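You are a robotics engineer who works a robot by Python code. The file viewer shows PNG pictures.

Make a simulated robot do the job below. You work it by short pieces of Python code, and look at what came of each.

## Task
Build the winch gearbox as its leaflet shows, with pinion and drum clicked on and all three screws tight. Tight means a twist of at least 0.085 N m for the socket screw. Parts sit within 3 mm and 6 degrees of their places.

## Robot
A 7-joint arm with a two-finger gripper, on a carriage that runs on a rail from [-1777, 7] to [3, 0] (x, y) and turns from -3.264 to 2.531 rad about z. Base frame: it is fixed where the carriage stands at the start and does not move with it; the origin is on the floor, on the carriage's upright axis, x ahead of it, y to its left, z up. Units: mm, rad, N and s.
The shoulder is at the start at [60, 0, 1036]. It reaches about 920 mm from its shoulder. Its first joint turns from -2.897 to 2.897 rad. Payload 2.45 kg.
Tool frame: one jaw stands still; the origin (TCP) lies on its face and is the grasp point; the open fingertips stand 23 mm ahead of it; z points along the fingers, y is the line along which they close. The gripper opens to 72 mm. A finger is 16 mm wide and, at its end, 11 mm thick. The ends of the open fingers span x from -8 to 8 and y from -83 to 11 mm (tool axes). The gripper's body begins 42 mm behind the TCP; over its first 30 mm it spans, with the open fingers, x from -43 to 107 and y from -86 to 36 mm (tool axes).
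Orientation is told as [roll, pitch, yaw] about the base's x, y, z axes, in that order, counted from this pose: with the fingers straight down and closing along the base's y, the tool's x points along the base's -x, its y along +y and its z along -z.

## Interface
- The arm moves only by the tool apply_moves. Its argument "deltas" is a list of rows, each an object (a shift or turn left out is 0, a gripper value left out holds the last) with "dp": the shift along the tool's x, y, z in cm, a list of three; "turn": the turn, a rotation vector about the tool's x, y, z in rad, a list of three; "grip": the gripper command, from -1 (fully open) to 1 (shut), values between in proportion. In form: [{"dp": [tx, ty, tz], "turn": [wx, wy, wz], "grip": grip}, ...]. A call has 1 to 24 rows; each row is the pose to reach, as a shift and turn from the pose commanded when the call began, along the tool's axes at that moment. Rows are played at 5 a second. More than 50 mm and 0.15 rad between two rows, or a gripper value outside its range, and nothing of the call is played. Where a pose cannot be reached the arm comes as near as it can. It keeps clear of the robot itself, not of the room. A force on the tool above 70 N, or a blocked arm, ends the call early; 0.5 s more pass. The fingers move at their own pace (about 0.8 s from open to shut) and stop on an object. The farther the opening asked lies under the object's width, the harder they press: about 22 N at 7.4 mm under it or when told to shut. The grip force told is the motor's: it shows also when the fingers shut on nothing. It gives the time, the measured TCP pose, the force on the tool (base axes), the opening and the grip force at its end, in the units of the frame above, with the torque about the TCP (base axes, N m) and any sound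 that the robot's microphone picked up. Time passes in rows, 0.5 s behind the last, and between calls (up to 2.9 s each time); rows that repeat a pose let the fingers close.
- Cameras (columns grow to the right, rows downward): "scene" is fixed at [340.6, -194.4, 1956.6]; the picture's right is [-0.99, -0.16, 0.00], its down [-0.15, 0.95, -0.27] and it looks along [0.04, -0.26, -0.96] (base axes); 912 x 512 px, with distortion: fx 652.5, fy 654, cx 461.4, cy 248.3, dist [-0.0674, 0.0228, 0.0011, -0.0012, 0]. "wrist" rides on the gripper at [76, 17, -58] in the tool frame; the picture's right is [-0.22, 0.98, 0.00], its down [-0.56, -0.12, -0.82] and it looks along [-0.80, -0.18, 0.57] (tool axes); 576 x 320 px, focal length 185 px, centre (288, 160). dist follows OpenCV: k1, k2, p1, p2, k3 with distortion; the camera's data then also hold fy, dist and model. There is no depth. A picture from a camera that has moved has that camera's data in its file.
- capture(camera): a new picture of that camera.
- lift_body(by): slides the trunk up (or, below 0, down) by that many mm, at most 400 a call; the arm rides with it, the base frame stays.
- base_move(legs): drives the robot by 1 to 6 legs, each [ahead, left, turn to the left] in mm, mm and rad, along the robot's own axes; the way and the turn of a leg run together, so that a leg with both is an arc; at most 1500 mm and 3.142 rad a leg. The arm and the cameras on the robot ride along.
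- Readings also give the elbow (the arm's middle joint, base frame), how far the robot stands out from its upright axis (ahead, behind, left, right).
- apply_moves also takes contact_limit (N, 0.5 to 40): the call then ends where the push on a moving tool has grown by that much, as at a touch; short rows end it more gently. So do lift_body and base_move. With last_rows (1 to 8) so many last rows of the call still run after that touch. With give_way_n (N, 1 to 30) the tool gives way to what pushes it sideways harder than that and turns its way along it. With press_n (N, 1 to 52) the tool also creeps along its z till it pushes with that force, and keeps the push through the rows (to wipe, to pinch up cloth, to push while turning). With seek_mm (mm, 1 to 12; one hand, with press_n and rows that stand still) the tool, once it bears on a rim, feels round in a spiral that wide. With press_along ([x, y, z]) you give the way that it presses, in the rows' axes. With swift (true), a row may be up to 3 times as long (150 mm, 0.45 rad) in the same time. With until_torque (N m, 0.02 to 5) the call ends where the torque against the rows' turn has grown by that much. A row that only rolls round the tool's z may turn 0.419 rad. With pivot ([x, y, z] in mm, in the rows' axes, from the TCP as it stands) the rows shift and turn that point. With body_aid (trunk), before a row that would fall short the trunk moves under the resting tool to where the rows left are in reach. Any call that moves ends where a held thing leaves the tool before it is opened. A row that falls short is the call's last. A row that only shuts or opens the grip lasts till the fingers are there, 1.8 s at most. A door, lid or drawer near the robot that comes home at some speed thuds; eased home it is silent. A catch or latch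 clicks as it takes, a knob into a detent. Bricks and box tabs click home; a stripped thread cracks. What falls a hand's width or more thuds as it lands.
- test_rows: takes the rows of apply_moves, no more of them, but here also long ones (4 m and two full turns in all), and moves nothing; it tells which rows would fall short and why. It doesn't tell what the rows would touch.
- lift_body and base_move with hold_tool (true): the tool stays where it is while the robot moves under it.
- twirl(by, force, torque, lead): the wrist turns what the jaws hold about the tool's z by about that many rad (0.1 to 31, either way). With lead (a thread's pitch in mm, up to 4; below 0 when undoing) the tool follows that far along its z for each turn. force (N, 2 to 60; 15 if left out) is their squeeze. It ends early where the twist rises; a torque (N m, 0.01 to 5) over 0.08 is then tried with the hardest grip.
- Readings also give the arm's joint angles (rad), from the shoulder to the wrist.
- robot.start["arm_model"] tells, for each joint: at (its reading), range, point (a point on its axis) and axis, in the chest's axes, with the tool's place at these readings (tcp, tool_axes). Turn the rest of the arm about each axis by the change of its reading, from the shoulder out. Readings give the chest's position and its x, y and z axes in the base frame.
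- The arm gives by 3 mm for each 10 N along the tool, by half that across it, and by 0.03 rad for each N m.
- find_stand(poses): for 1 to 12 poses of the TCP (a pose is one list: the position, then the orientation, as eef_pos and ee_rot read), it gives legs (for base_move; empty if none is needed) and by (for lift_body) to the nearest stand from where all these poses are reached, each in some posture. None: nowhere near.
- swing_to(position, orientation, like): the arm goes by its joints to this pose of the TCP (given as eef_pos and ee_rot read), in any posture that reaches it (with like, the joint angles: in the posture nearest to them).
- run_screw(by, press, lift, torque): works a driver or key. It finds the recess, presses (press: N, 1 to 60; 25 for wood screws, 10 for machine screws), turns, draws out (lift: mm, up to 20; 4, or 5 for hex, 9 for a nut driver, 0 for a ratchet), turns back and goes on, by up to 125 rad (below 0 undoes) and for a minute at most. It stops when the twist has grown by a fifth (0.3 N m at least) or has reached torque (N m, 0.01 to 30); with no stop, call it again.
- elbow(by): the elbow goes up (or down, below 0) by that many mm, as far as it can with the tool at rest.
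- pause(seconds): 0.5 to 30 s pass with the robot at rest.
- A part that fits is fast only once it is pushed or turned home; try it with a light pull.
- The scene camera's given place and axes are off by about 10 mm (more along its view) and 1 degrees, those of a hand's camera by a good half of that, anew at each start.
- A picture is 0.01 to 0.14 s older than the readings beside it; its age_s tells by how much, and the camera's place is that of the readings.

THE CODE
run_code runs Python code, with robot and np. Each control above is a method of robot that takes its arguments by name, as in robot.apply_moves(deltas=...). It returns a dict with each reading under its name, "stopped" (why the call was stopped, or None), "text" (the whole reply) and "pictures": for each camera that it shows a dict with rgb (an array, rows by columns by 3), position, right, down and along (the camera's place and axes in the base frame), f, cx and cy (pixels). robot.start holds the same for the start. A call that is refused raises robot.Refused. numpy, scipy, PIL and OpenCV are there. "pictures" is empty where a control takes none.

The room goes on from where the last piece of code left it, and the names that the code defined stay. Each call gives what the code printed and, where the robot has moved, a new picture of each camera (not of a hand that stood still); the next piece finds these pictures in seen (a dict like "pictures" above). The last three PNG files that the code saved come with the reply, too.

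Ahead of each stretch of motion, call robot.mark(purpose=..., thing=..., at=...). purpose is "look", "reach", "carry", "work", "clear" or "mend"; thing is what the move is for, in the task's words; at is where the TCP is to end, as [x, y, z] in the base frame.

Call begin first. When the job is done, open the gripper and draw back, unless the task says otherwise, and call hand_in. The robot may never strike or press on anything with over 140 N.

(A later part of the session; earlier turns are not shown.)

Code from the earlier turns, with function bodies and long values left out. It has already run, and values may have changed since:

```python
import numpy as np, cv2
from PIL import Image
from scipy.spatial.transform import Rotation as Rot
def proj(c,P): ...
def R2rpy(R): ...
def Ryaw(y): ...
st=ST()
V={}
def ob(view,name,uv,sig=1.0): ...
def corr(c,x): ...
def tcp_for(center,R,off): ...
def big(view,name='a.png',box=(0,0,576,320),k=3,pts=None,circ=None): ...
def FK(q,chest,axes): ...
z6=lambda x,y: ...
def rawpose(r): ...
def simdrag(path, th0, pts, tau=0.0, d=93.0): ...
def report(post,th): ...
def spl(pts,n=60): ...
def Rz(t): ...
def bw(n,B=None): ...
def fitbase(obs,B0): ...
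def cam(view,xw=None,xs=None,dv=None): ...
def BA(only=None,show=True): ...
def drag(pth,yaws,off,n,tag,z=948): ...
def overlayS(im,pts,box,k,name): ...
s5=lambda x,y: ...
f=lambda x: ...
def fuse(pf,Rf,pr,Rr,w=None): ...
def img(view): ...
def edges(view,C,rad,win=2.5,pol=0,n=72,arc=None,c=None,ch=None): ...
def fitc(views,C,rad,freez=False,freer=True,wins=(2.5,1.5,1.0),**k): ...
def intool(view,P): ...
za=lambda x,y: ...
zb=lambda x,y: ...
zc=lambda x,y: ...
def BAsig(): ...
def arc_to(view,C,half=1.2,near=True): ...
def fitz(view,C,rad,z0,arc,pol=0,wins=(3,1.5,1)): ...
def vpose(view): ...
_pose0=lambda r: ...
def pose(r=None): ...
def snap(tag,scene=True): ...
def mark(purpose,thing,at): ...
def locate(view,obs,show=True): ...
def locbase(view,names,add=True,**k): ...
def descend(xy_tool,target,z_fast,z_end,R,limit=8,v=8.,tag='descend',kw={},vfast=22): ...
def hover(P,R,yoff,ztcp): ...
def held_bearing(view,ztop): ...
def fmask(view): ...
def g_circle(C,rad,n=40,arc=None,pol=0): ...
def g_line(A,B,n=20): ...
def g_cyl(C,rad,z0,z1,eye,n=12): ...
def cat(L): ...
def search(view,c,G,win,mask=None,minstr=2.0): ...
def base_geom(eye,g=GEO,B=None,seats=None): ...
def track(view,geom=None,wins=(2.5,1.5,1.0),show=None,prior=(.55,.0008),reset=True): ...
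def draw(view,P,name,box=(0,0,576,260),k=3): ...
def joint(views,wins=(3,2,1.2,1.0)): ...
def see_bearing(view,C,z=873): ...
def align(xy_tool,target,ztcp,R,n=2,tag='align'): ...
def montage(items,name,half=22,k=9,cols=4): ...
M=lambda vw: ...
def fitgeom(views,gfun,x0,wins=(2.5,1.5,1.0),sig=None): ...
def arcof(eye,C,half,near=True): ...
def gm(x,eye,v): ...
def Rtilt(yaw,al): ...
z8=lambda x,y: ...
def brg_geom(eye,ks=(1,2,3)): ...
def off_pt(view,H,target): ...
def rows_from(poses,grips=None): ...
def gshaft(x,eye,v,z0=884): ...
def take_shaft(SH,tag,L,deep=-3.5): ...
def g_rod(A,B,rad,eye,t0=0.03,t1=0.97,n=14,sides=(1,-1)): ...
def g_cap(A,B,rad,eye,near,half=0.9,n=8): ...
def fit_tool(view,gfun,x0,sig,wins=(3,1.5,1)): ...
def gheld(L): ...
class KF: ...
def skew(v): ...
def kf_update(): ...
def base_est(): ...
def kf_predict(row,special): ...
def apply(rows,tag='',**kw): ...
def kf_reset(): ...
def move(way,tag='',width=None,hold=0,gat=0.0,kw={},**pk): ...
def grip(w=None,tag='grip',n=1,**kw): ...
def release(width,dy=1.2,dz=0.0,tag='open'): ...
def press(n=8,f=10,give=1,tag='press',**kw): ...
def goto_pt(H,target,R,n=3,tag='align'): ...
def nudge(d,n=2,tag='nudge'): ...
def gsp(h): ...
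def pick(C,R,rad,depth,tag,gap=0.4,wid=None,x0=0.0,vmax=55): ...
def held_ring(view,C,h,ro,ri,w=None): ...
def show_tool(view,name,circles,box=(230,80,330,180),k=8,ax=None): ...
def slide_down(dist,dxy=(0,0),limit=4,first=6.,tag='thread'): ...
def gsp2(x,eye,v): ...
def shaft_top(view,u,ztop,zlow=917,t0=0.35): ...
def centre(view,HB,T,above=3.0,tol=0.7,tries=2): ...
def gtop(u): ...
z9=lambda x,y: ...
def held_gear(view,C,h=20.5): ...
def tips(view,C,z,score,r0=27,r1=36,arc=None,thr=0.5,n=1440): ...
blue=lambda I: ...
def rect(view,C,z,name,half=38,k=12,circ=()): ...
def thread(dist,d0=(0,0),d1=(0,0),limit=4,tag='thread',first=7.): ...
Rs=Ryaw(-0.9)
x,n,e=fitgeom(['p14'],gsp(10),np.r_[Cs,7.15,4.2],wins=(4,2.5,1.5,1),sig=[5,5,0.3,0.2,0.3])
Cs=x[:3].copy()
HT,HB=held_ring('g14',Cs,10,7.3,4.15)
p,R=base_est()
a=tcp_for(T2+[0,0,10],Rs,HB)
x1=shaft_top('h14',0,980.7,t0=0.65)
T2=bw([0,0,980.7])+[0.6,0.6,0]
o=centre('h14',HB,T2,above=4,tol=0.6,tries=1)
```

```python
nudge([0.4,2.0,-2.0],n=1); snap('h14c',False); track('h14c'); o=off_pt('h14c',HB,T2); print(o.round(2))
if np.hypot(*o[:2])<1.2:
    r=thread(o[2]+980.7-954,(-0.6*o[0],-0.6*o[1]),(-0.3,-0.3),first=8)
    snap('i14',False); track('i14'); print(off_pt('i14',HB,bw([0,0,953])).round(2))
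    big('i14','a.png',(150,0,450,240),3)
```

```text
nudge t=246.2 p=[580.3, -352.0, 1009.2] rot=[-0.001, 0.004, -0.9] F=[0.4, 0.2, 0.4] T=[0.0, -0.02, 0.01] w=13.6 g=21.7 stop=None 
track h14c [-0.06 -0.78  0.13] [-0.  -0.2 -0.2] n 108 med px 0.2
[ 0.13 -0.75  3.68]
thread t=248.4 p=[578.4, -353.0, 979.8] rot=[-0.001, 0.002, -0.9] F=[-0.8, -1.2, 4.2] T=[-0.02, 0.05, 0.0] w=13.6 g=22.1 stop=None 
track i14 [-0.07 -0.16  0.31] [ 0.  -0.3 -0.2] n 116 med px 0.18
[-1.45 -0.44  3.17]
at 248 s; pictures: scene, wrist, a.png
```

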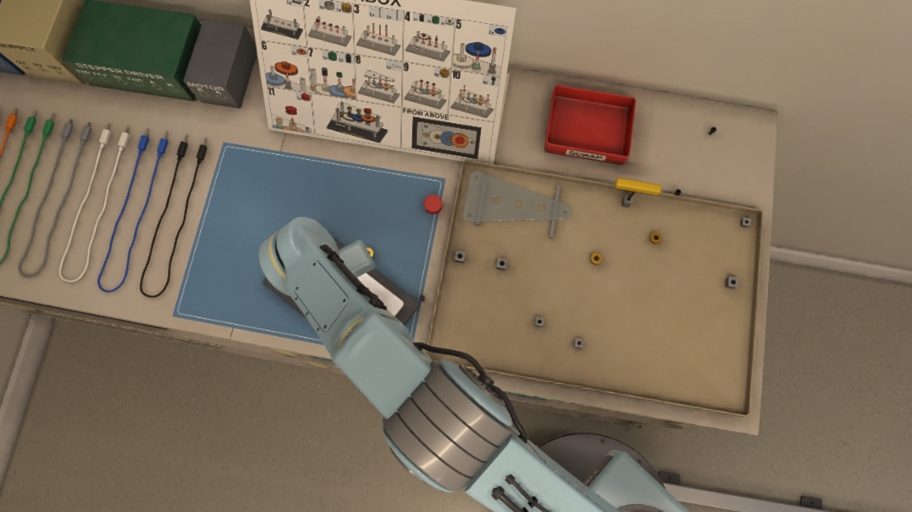

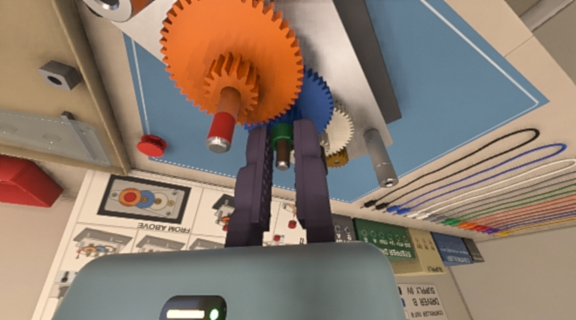

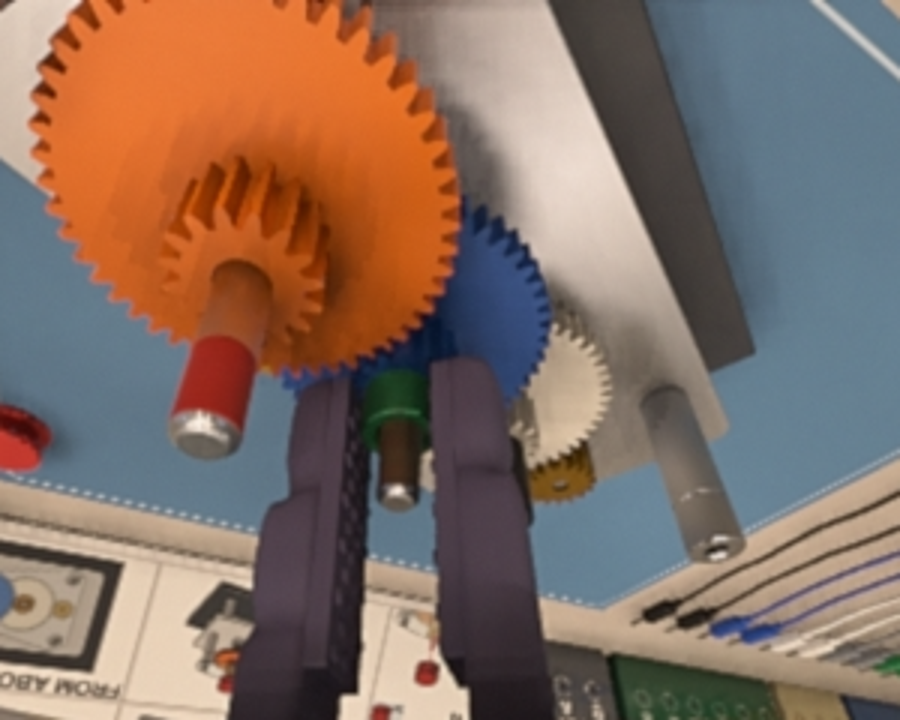

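```python
def rectW(view,x0,x1,y0,y1,z,k=5,gam=0.8,con=1.0):
    """top view: picture right = -x, picture down = +y (like the scene camera)"""
    X,Y=np.meshgrid(x1-(np.arange(int((x1-x0)*k))+0.5)/k,y0+(np.arange(int((y1-y0)*k))+0.5)/k)
    c=cam(view); P=np.stack([X,Y,z+0*X],-1).reshape(-1,3); uv=proj(c,P).reshape(*X.shape,2).astype(np.float32)
    o=cv2.remap(img(view),uv[...,0],uv[...,1],cv2.INTER_CUBIC).astype(float)
    m=np.median(o); o=np.clip((o-m)*con+m,0,255)
    o=np.ascontiguousarray((255*(o/255.)**gam).astype(np.uint8)); cv2.putText(o,view,(3,14),0,0.5,(255,255,0),1); return o
ims=[rectW(v,190,410,-640,-510,878,k=3.5,con=1.8) for v in ['S_p14','p13','g13','p12','h12','p5']]
Image.fromarray(np.vstack([np.hstack(ims[i:i+2]) for i in (0,2,4)])).save('a.png')
big('p13','b.png',(20,50,330,230),5)
```

```text
at 248 s; pictures: a.png, b.png
```

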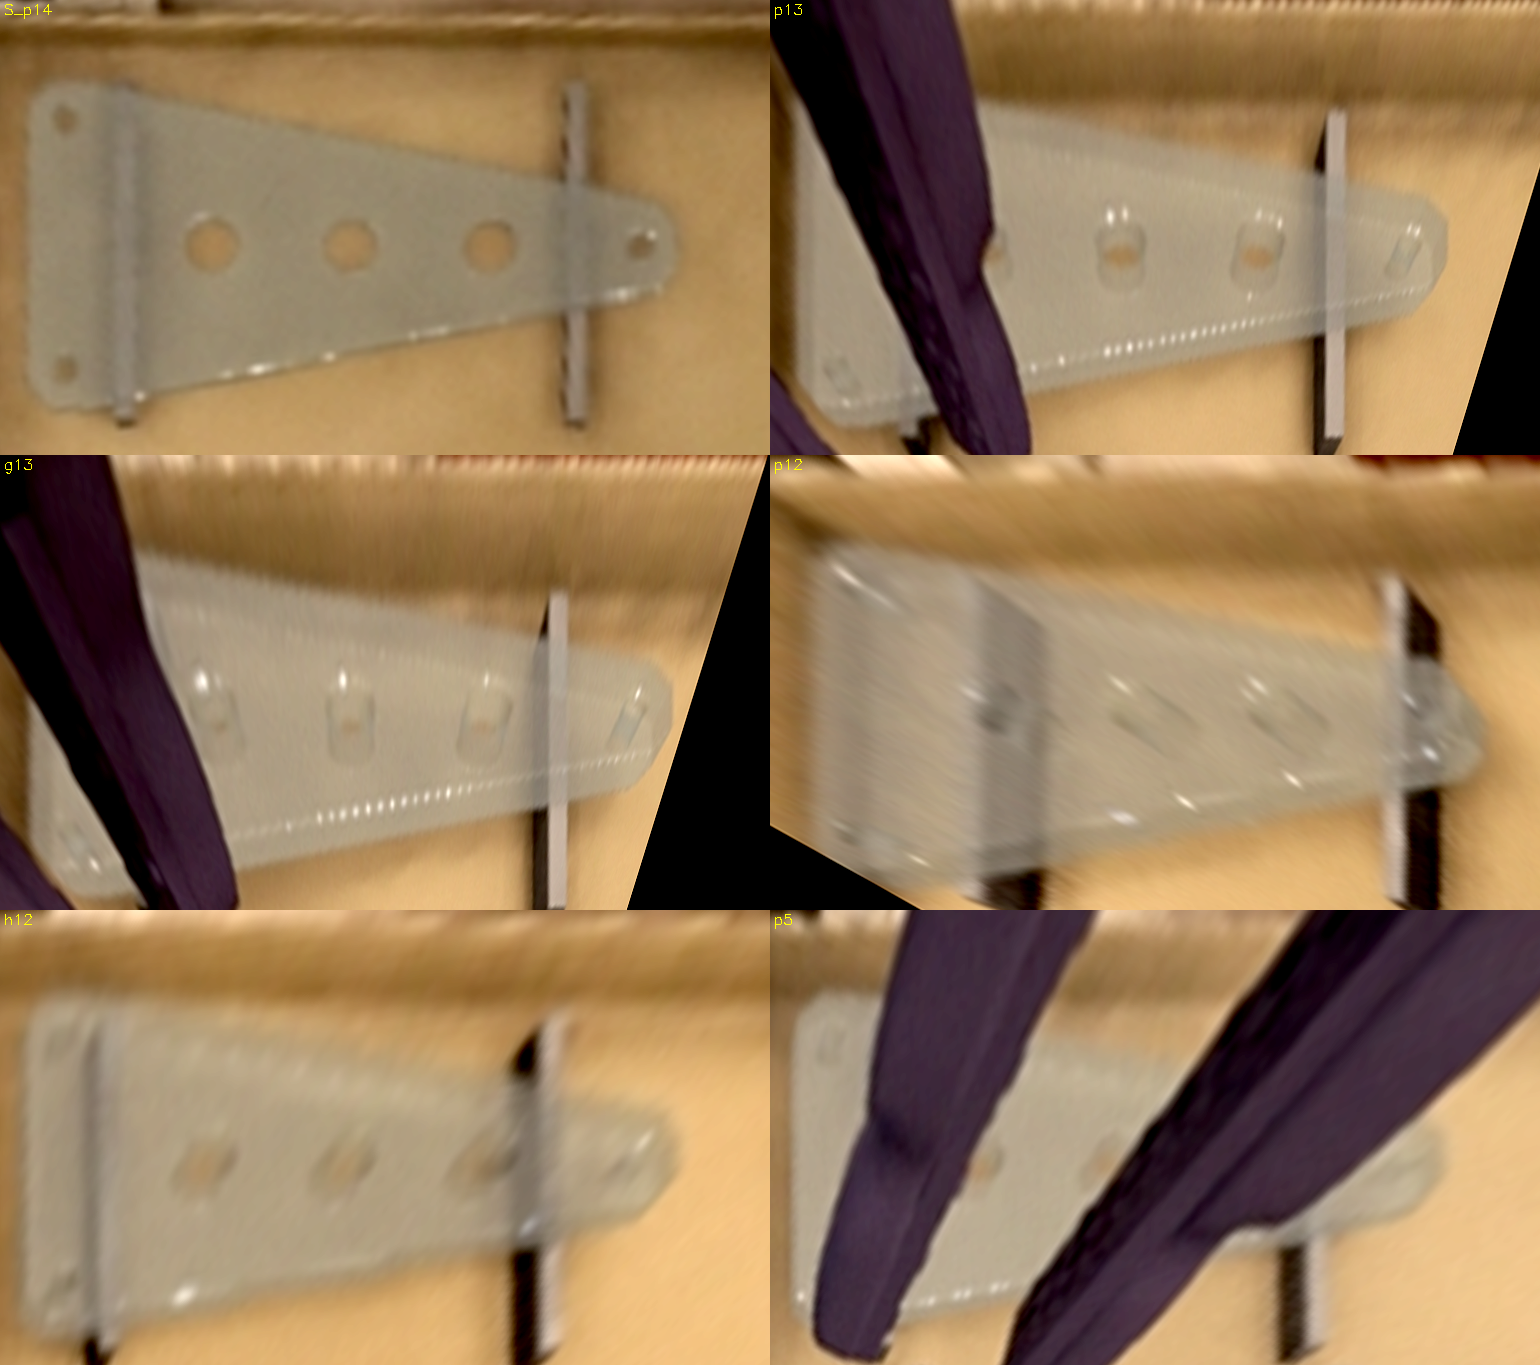

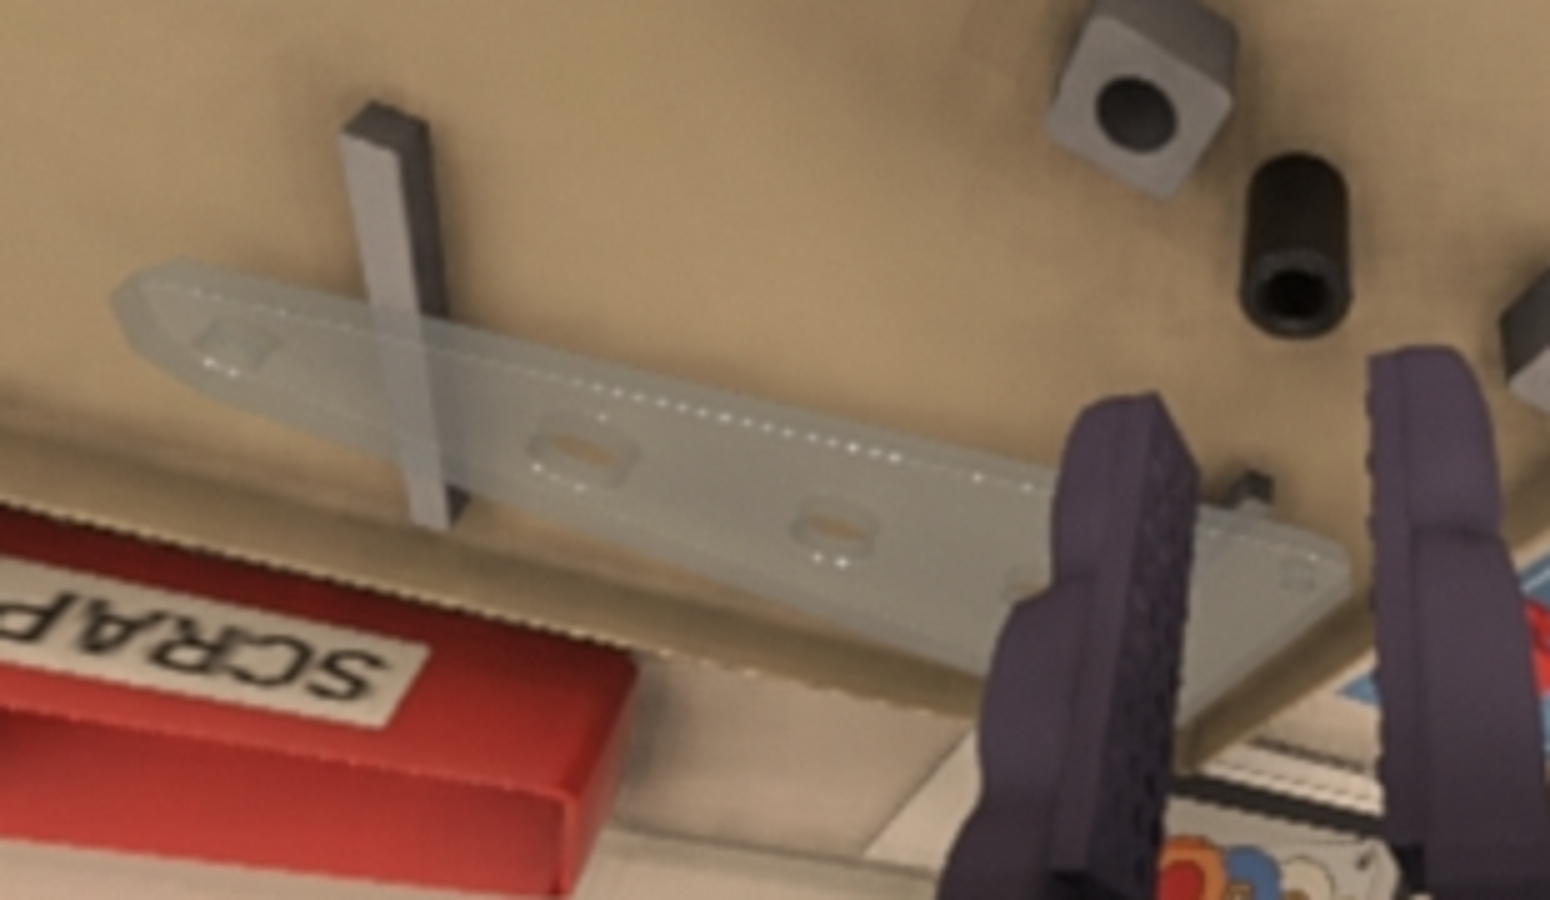

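```python
p,R=pose()
mark('clear','green spacer',p+[0,0,50]); release(21,1.5,1.0)
Rp=Ryaw(0.0); hv=np.array([300,-534.5,919.]); p,R=base_est()
mark('reach','top plate',hv)
r=move([(p+[0,0,55],R),(np.r_[hv[:2]+[130,100],1030],Ryaw(-0.35)),(np.r_[hv[:2],975],Rp),(hv,Rp)],'toplate',width=72,gat=0.45,blend=25)
snap('p15'); big('p15','a.png',(60,0,460,260),4)
Image.fromarray(rectW('p15',220,410,-640,-510,876,k=7,con=1.8)).save('b.png')
```

```text
open t=249.7 p=[580.5, -353.6, 979.3] rot=[-0.001, 0.002, -0.9] F=[0.3, 0.1, -0.2] T=[-0.02, 0.03, 0.0] w=20.9 g=0.1 stop=None 
toplate t=252.9 p=[300.2, -533.4, 919.4] rot=[0.003, -0.001, 0.002] F=[-1.1, -0.3, -0.1] T=[0.04, -0.01, -0.03] w=71.6 g=0.2 stop=None
at 253 s; pictures: scene, wrist, a.png, b.png
```

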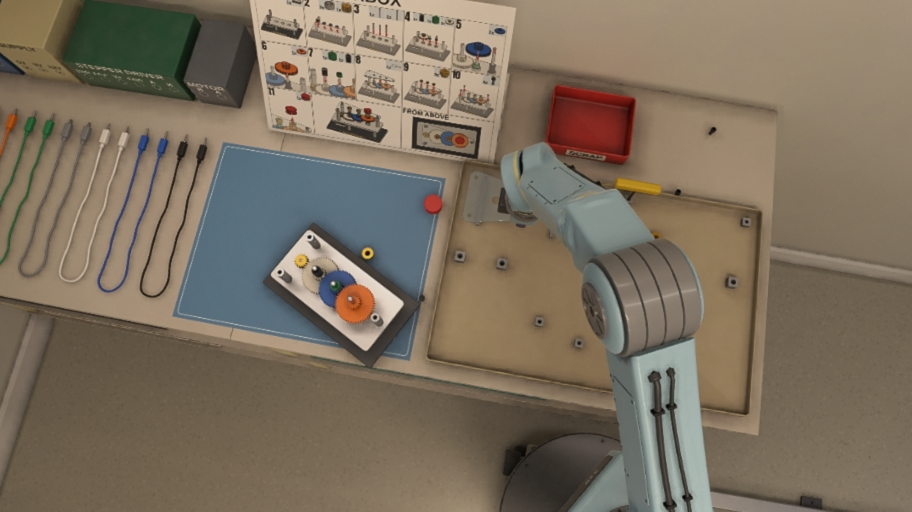

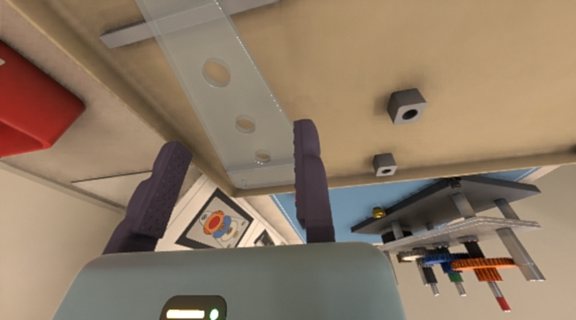

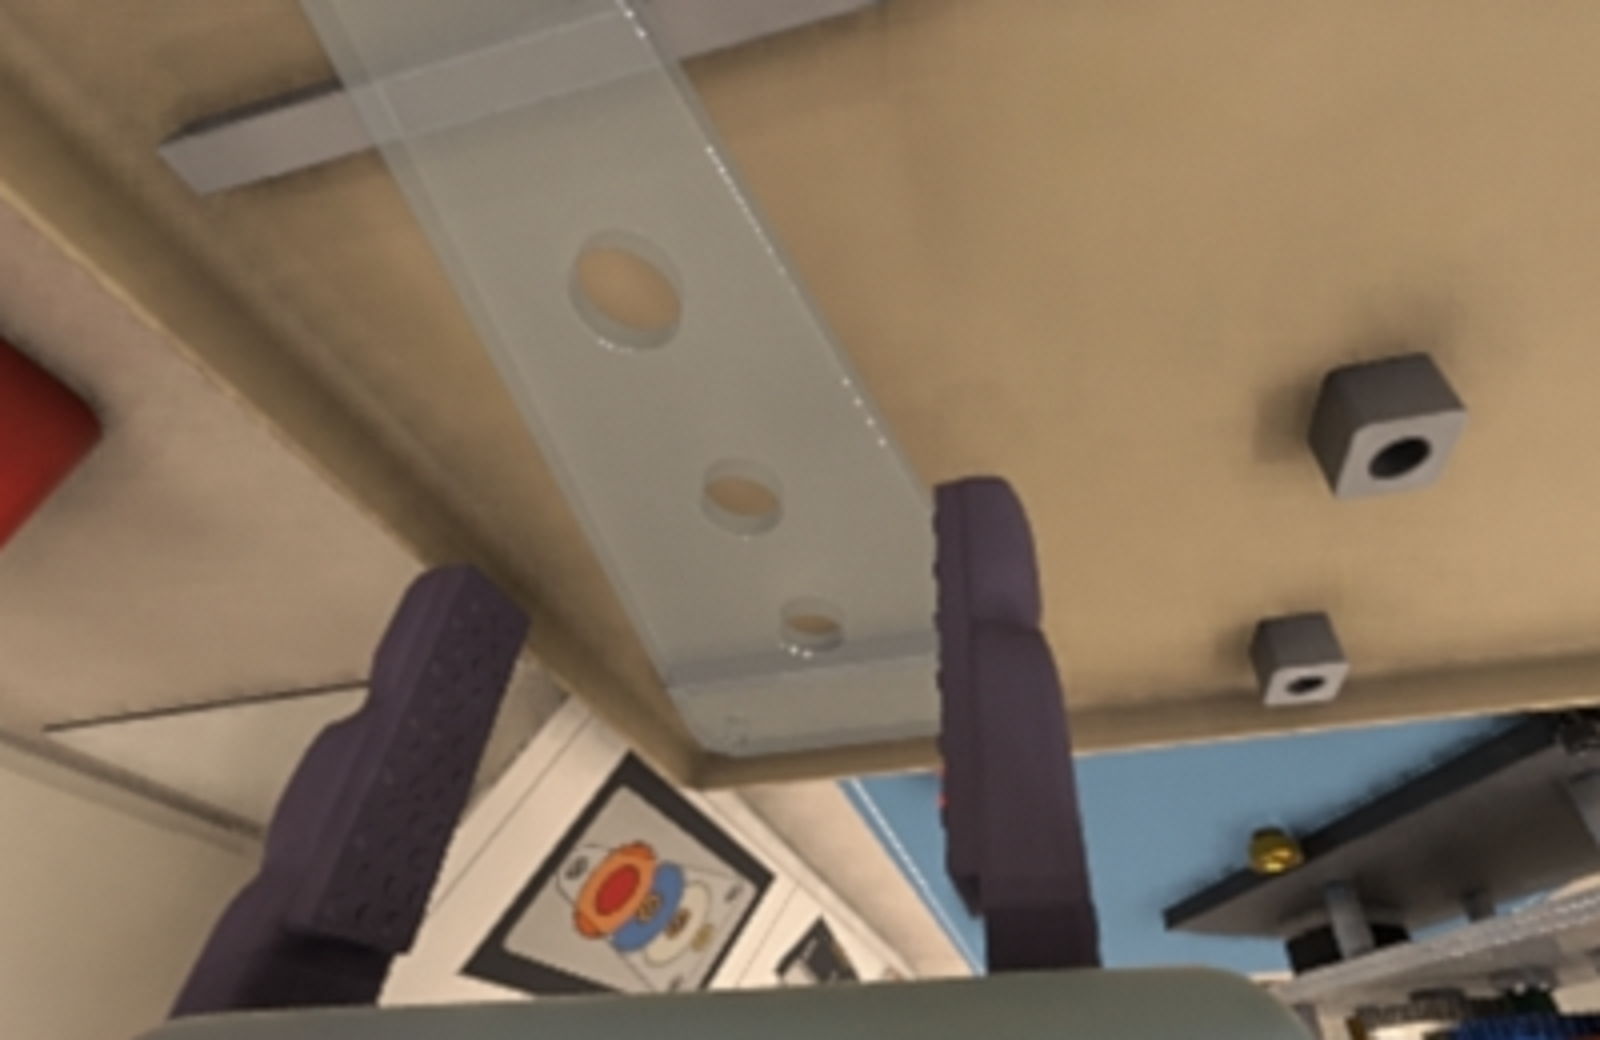

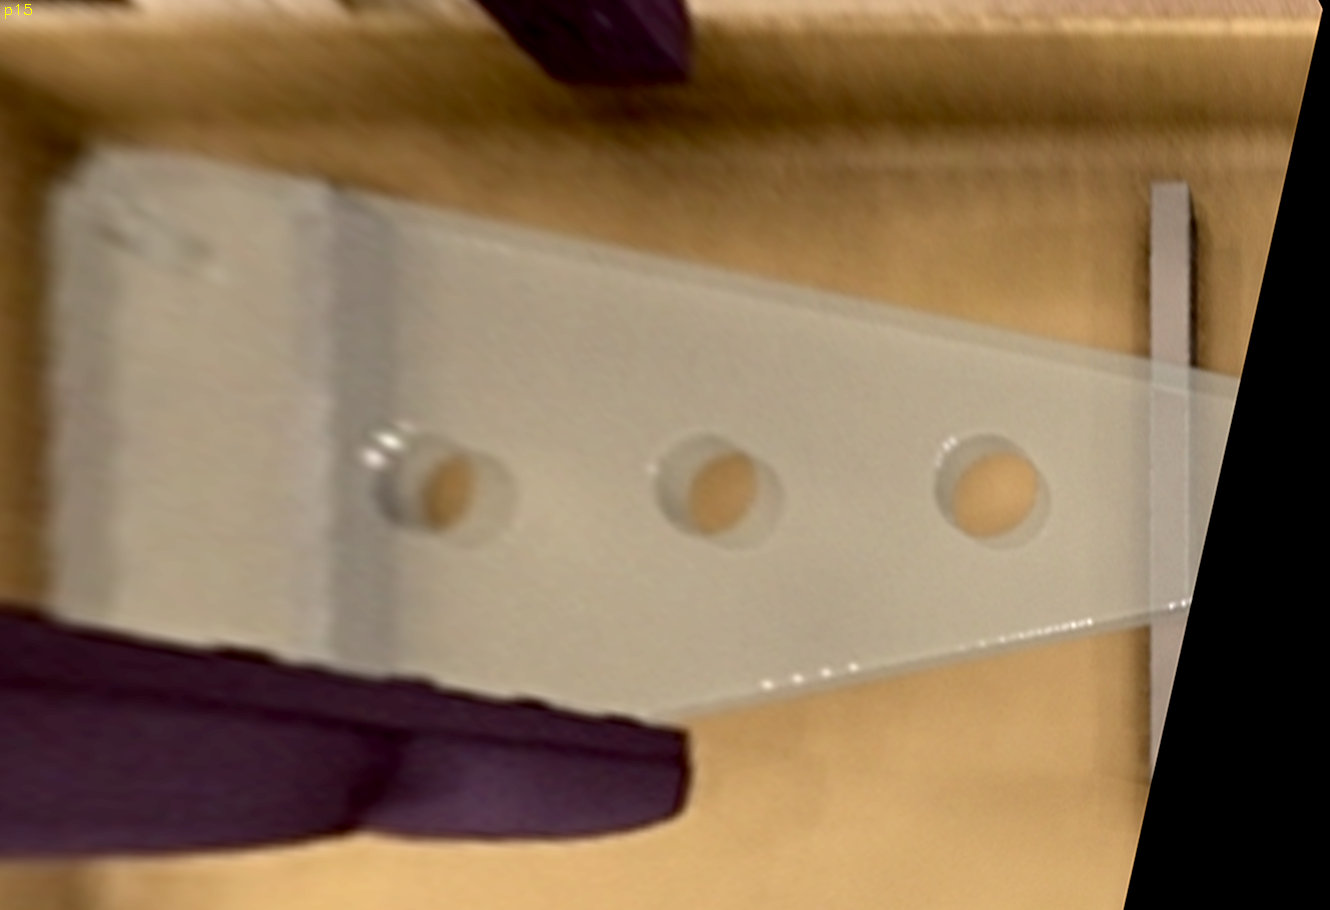

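```python
PL=dict(t=5.0,rh=7.1,hw=31.0,sl=0.205)
def plate_geom(x,eye,S=None,lens=True,outer=False,sides=(1,-1),ur=(-75,75),Rm=None):
    S=S or PL; Rm=Rz(x[3]) if Rm is None else Rm; O=np.array(x[:3]); w=lambda v,u,z: O+Rm@[v,u,z]; L=[]; up=Rm[:,2]
    for u in(-40,0,40):
        A,B=w(0,u,0),w(0,u,-S['t']); d=eye-(A+B)/2; h=d@up; s=np.linalg.norm(d-h*up)/h*S['t']; half=max(0.2,np.arccos(min(1,s/2/S['rh']))-0.3)
        if lens: L+=[g_cap(A,B,S['rh'],eye,True,half,16),g_cap(B,A,S['rh'],eye,False,half,16)]
        if outer: L+=[g_cap(A,B,S['rh'],eye,False,1.3,16),g_cap(B,A,S['rh'],eye,True,1.3,16)]
    for sg in sides:
        n=Rm@[sg,S['sl'],0]; z=-S['t'] if (eye-w(sg*S['hw'],0,0))@n>0 else 0
        L.append(g_line(w(sg*(S['hw']-S['sl']*ur[0]),ur[0],z),w(sg*(S['hw']-S['sl']*ur[1]),ur[1],z),60))
    return cat(L)
def chroma(view):
    key=view+'C'; src=view[2:] if view[0]=='S' else view; V[src+'C']=dict(V[src]); k='s' if view[0]=='S' else 'w'
    I=img(view).astype(float); c=np.clip(128+500*((I[...,2]+8)/(I[...,0]+8)-0.75),0,255); V[src+'C'][k]=dict(V[src][k]); V[src+'C'][k]['rgb']=np.dstack([c]*3).astype(np.uint8); return key
vs=[chroma('p15'),chroma('S_p14'),chroma('S_p12'),chroma('p13')]
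gf=lambda x,eye,v: plate_geom(x,eye,dict(t=x[4],rh=x[5],hw=x[6],sl=x[7]))
for vv in ([vs[0]],[vs[1],vs[2]],[vs[0],vs[3]],vs):
    x,n,e=fitgeom(vv,gf,[307.5,-570.2,878,np.pi/2,5,7.1,31,0.205],wins=(3.5,2.5,1.5,1.2),sig=[5,5,3 if vv[0][0]!='S' else 0.3,.05,1 if vv[0][0]!='S' else 0.1,.5,2,.05]); print(vv,x.round(3),n,e)
    if vv==[vs[0]]: xp=x
draw('p15',gf(xp,cam('p15')['position'],0)[0],'a.png',(110,0,330,200),6)
```

```text
['p15C'] [ 309.211 -570.894  876.524    1.567    6.234    7.637   30.936    0.209] 183 0.1
['S_p14C', 'S_p12C'] [ 309.583 -570.478  877.973    1.568    4.979    7.876   30.171    0.206] 431 0.19
['p15C', 'p13C'] [ 307.732 -569.534  878.916    1.567    5.464    7.267   30.431    0.209] 336 0.21
['p15C', 'S_p14C', 'S_p12C', 'p13C'] [ 308.551 -570.537  878.778    1.568    6.742    8.273   29.652    0.209] 738 0.24
at 253 s; pictures: a.png
```

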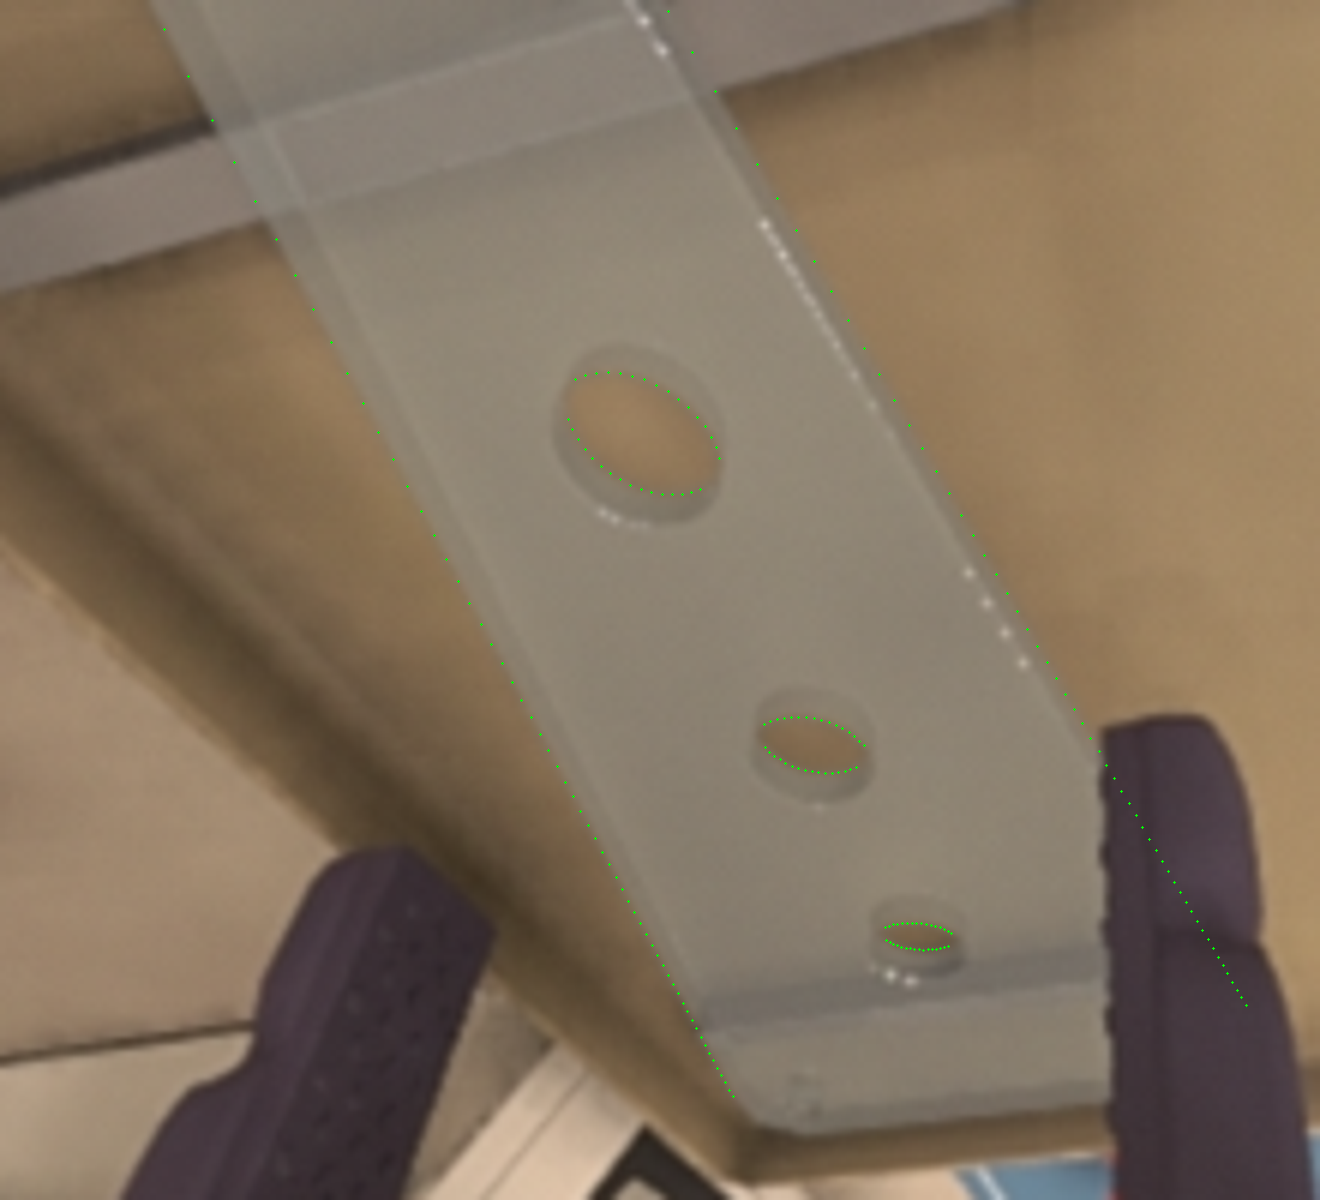

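```python
Rp=Ryaw(-0.004); b=np.array([299.0,-539.7,890.2]); mark('reach','top plate',b)
move([(b+[0,2.5,13],Rp),(b,Rp)],'down',vmax=55,blend=4); grip(); snap('g15')
gfp=lambda x,eye,v: plate_geom(x,eye,dict(t=x[4],rh=x[5],hw=x[6],sl=x[7]))
x,n,e=fitgeom([chroma('g15')],gfp,[309,-570,877,1.567,5.8,7.4,30.8,0.209],wins=(5,3.5,2.5,1.5,1.2),sig=[5,5,3,.05,1,.5,2,.05]); print(x.round(3),n,e)
draw('g15',gfp(x,cam('g15')['position'],0)[0],'a.png',(110,0,350,230),5)
```

```text
down t=254.1 p=[296.5, -539.9, 889.1] rot=[0.003, -0.001, -0.007] F=[-0.7, 0.3, 1.0] T=[-0.01, 0.0, 0.0] w=71.6 g=0.0 stop=None 
grip t=255.2 p=[296.5, -540.1, 889.1] rot=[0.001, -0.001, -0.007] F=[0.9, 0.0, -0.3] T=[0.02, 0.04, -0.05] w=59.5 g=21.8 stop=None mean force: [0.05, -0.21, 0.04]
code114:5: RuntimeWarning: invalid value encountered in arccos
  A,B=w(0,u,0),w(0,u,-S['t']); d=eye-(A+B)/2; h=d@up; s=np.linalg.norm(d-h*up)/h*S['t']; half=max(0.2,np.arccos(min(1,s/2/S['rh']))-0.3)
[ 308.929 -570.162  877.616    1.565    5.639    7.355   31.07     0.209] 156 0.1
at 255 s; pictures: scene, wrist, a.png
```

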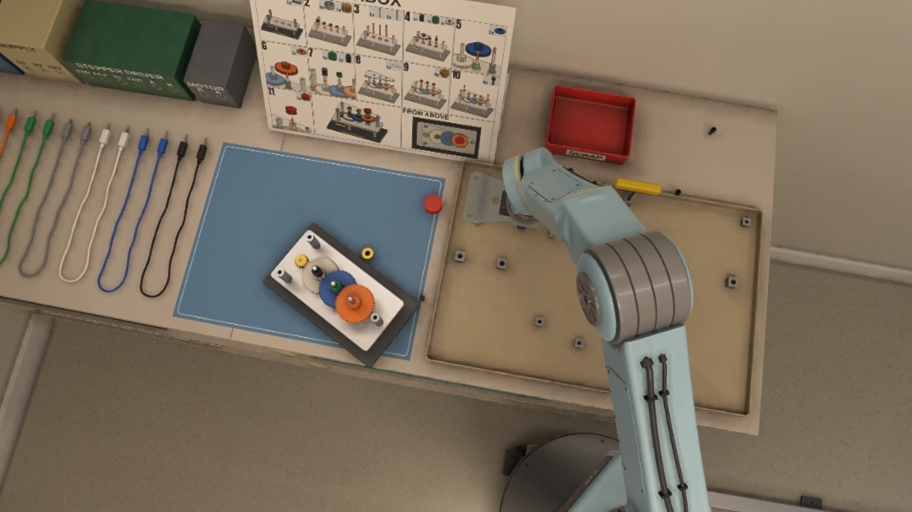

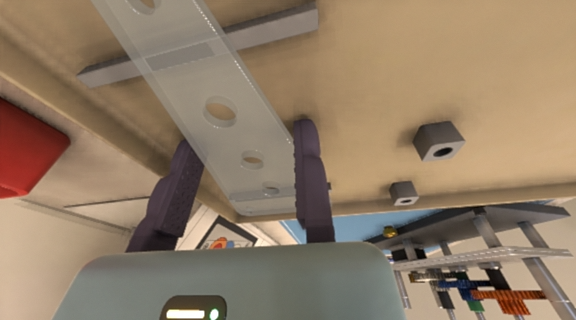

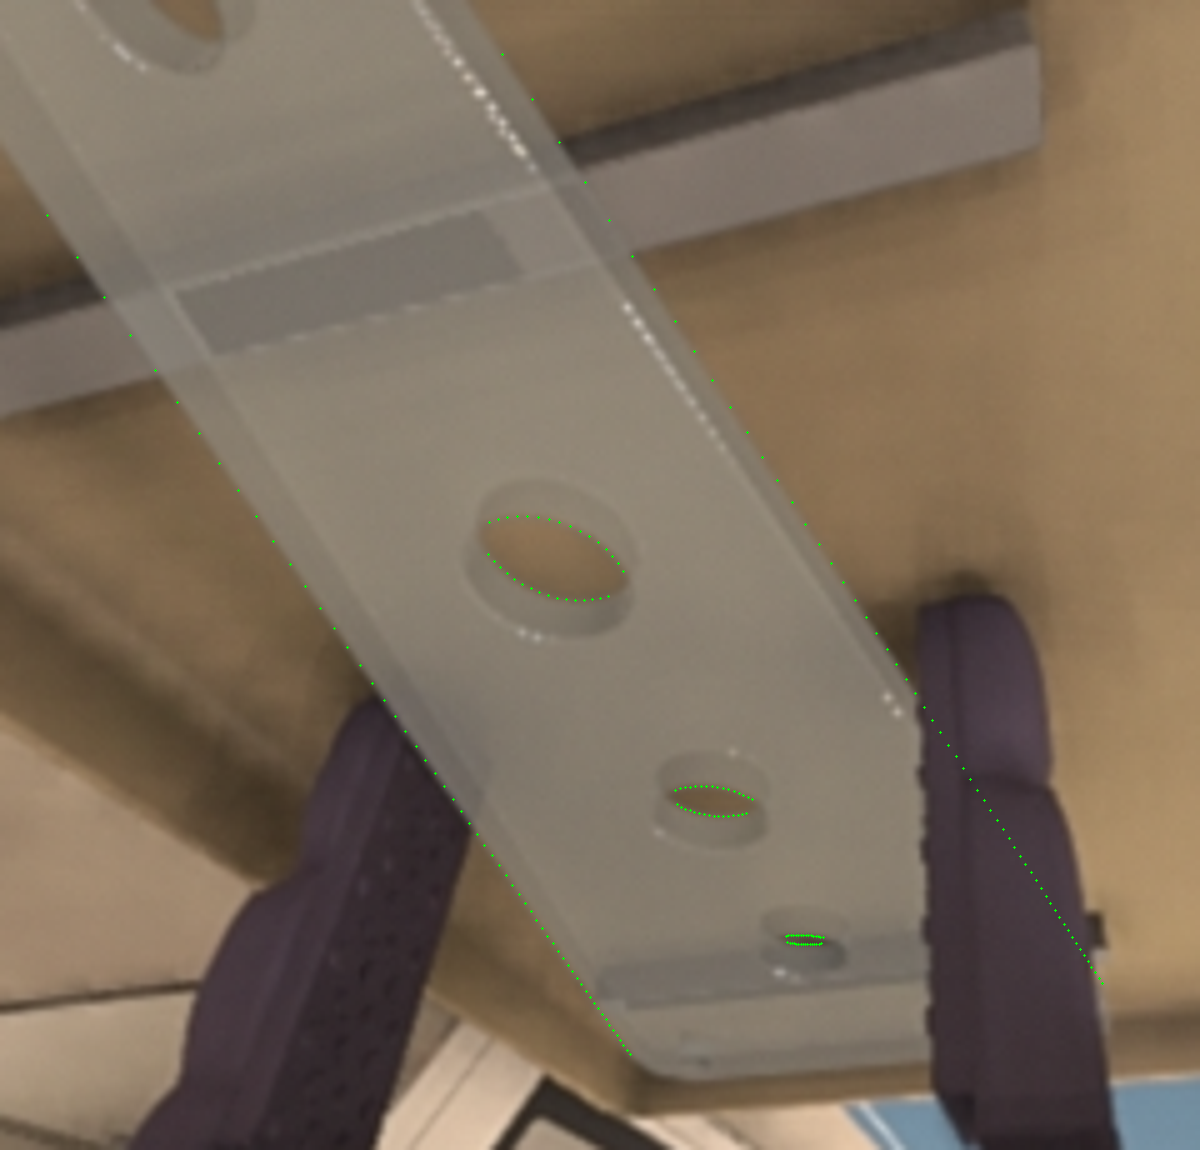

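```python
PL=dict(t=x[4],rh=x[5],hw=x[6],sl=x[7])
p,R=vpose('g15'); PO=intool('g15',x[:3]); PR=R.T@Rz(x[3]); print(PO.round(2),Rot.from_matrix(PR).as_rotvec().round(4))
Rq=Rz(st.B[2])@PR.T; print(R2rpy(Rq))
Ot=bw([0,0,967.4+PL['t']])
a=tcp_for(Ot+[0,0,35],Rq,PO); mark('carry','top plate',tcp_for(Ot,Rq,PO)); p,R=base_est()
r=move([(np.r_[p[:2],935],R),(np.r_[p[:2]+[50,70],1036],Ryaw(-0.05)),(np.r_[a[:2],1036],Rq),(a,Rq)],'carry',blend=25,vmax=180,acc=350)
snap('h15'); track('h15',show='a.png')
p,R=vpose('h15'); O=p+R@PO; Rm=R@PR
draw('h15',plate_geom(O,cam('h15')['position'],Rm=Rm,outer=True)[0],'b.png',(110,0,350,230),5)
print((O-Ot).round(2),Rot.from_matrix(Rm@Rz(st.B[2]).T).as_rotvec().round(4))
```

```text
[-11.49 -29.61  12.04] [-2.221 -2.218  0.   ]
[ 0.002 -0.002 -0.475]
carry t=258.8 p=[575.8, -326.0, 1019.3] rot=[0.003, -0.003, -0.478] F=[-0.3, -0.2, -0.3] T=[0.05, 0.02, 0.02] w=59.5 g=21.6 stop=None 
track h15 [1.2  0.35 0.36] [-0.  -0.2  0.6] n 109 med px 0.31
[-1.37  0.11 34.5 ] [ 0.001 -0.002 -0.003]
at 259 s; pictures: scene, wrist, a.png, b.png
```

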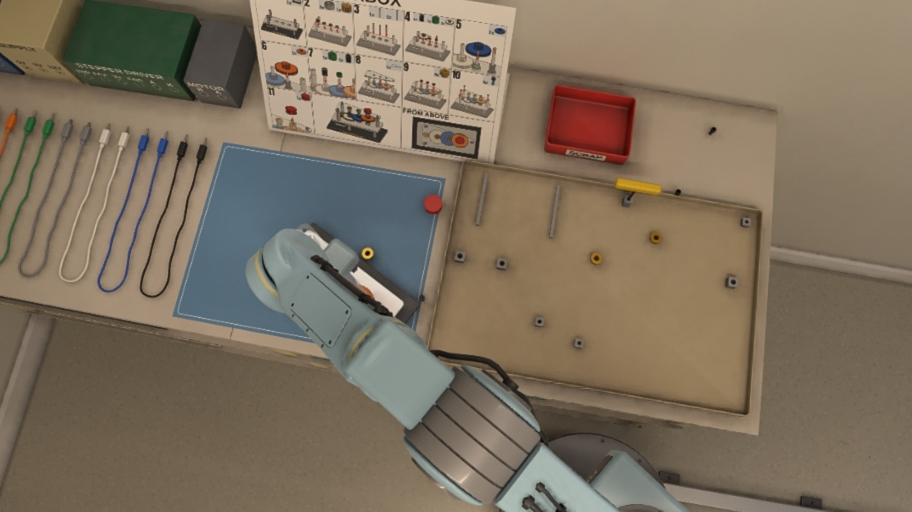

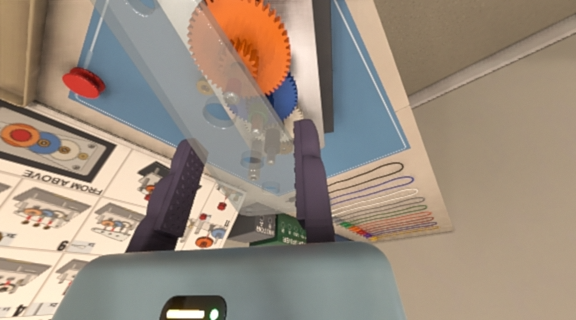

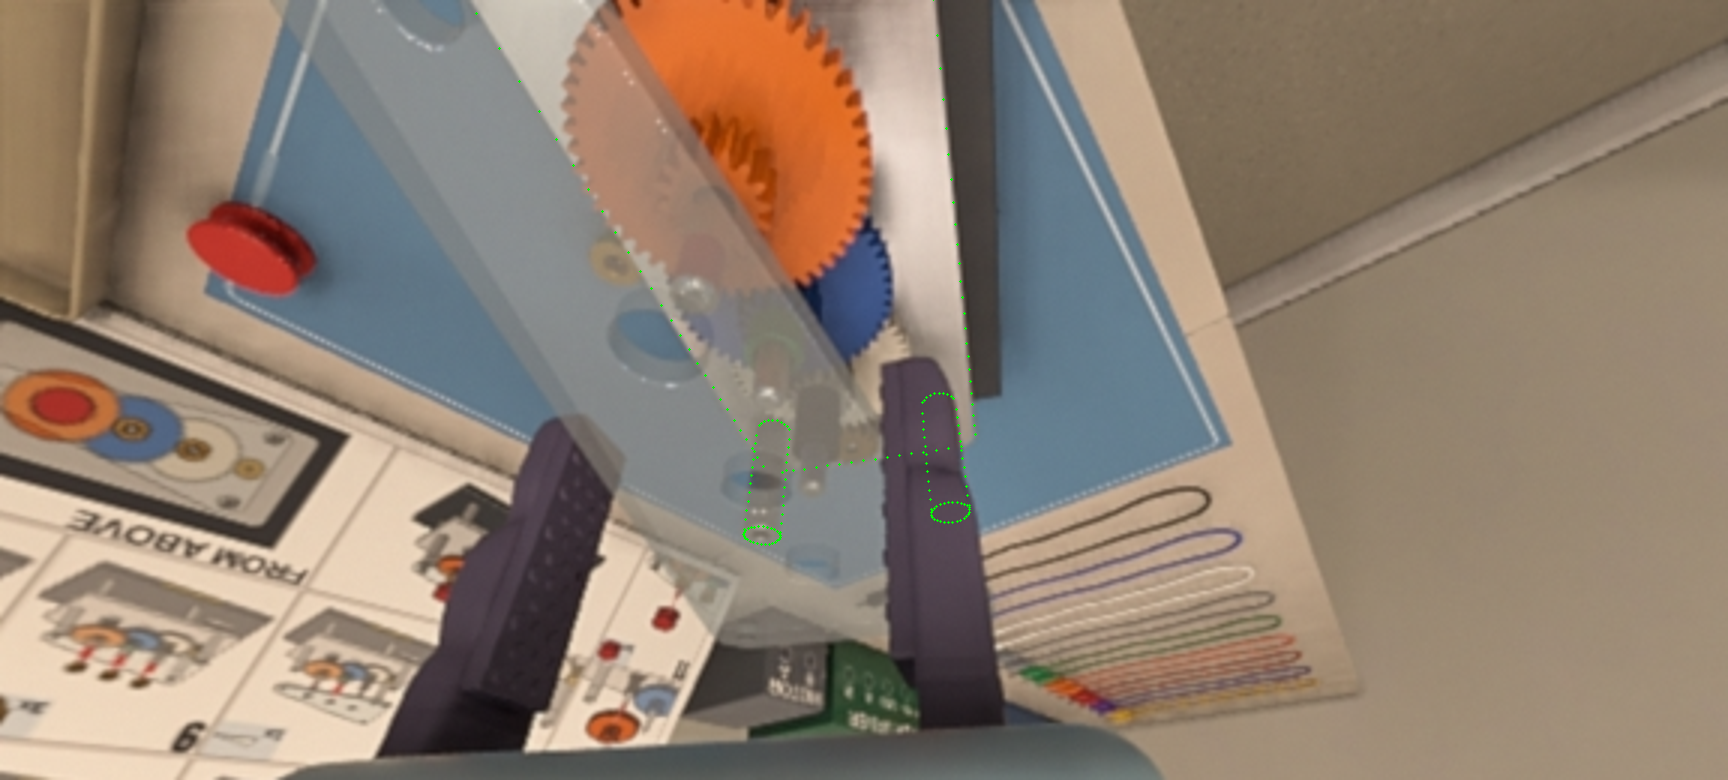

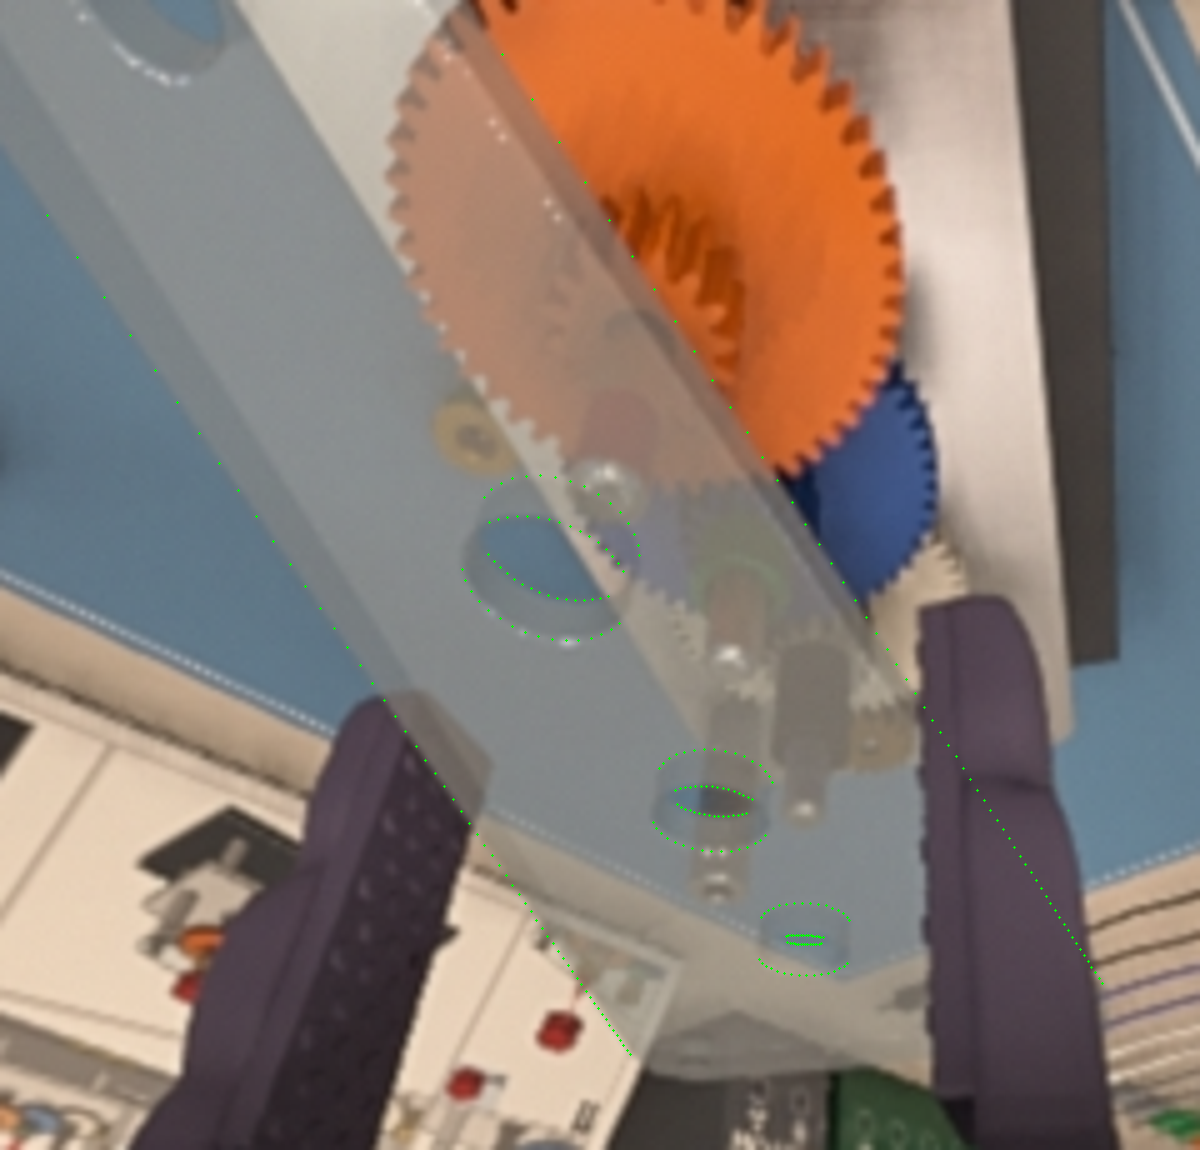

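```python
r=thread(30.5,(0.6,0.0),(0,0),limit=4,first=8)
snap('h15b'); track('h15b',show='a.png')
p,R=vpose('h15b'); O=p+R@PO; Rm=R@PR
draw('h15b',plate_geom(O,cam('h15b')['position'],Rm=Rm,outer=True)[0],'b.png',(80,0,350,230),5)
print((O-Ot).round(2),Rot.from_matrix(Rm@Rz(st.B[2]).T).as_rotvec().round(4))
```

```text
thread t=261.2 p=[577.8, -325.7, 990.1] rot=[0.005, -0.003, -0.478] F=[0.1, -0.1, -0.4] T=[0.01, 0.01, 0.02] w=59.5 g=21.4 stop=None 
track h15b [0.07 0.38 0.25] [-0.1  0.   0.3] n 99 med px 0.18
[0.04 0.15 4.89] [ 0.002 -0.002 -0.003]
at 261 s; pictures: scene, wrist, a.png, b.png
```

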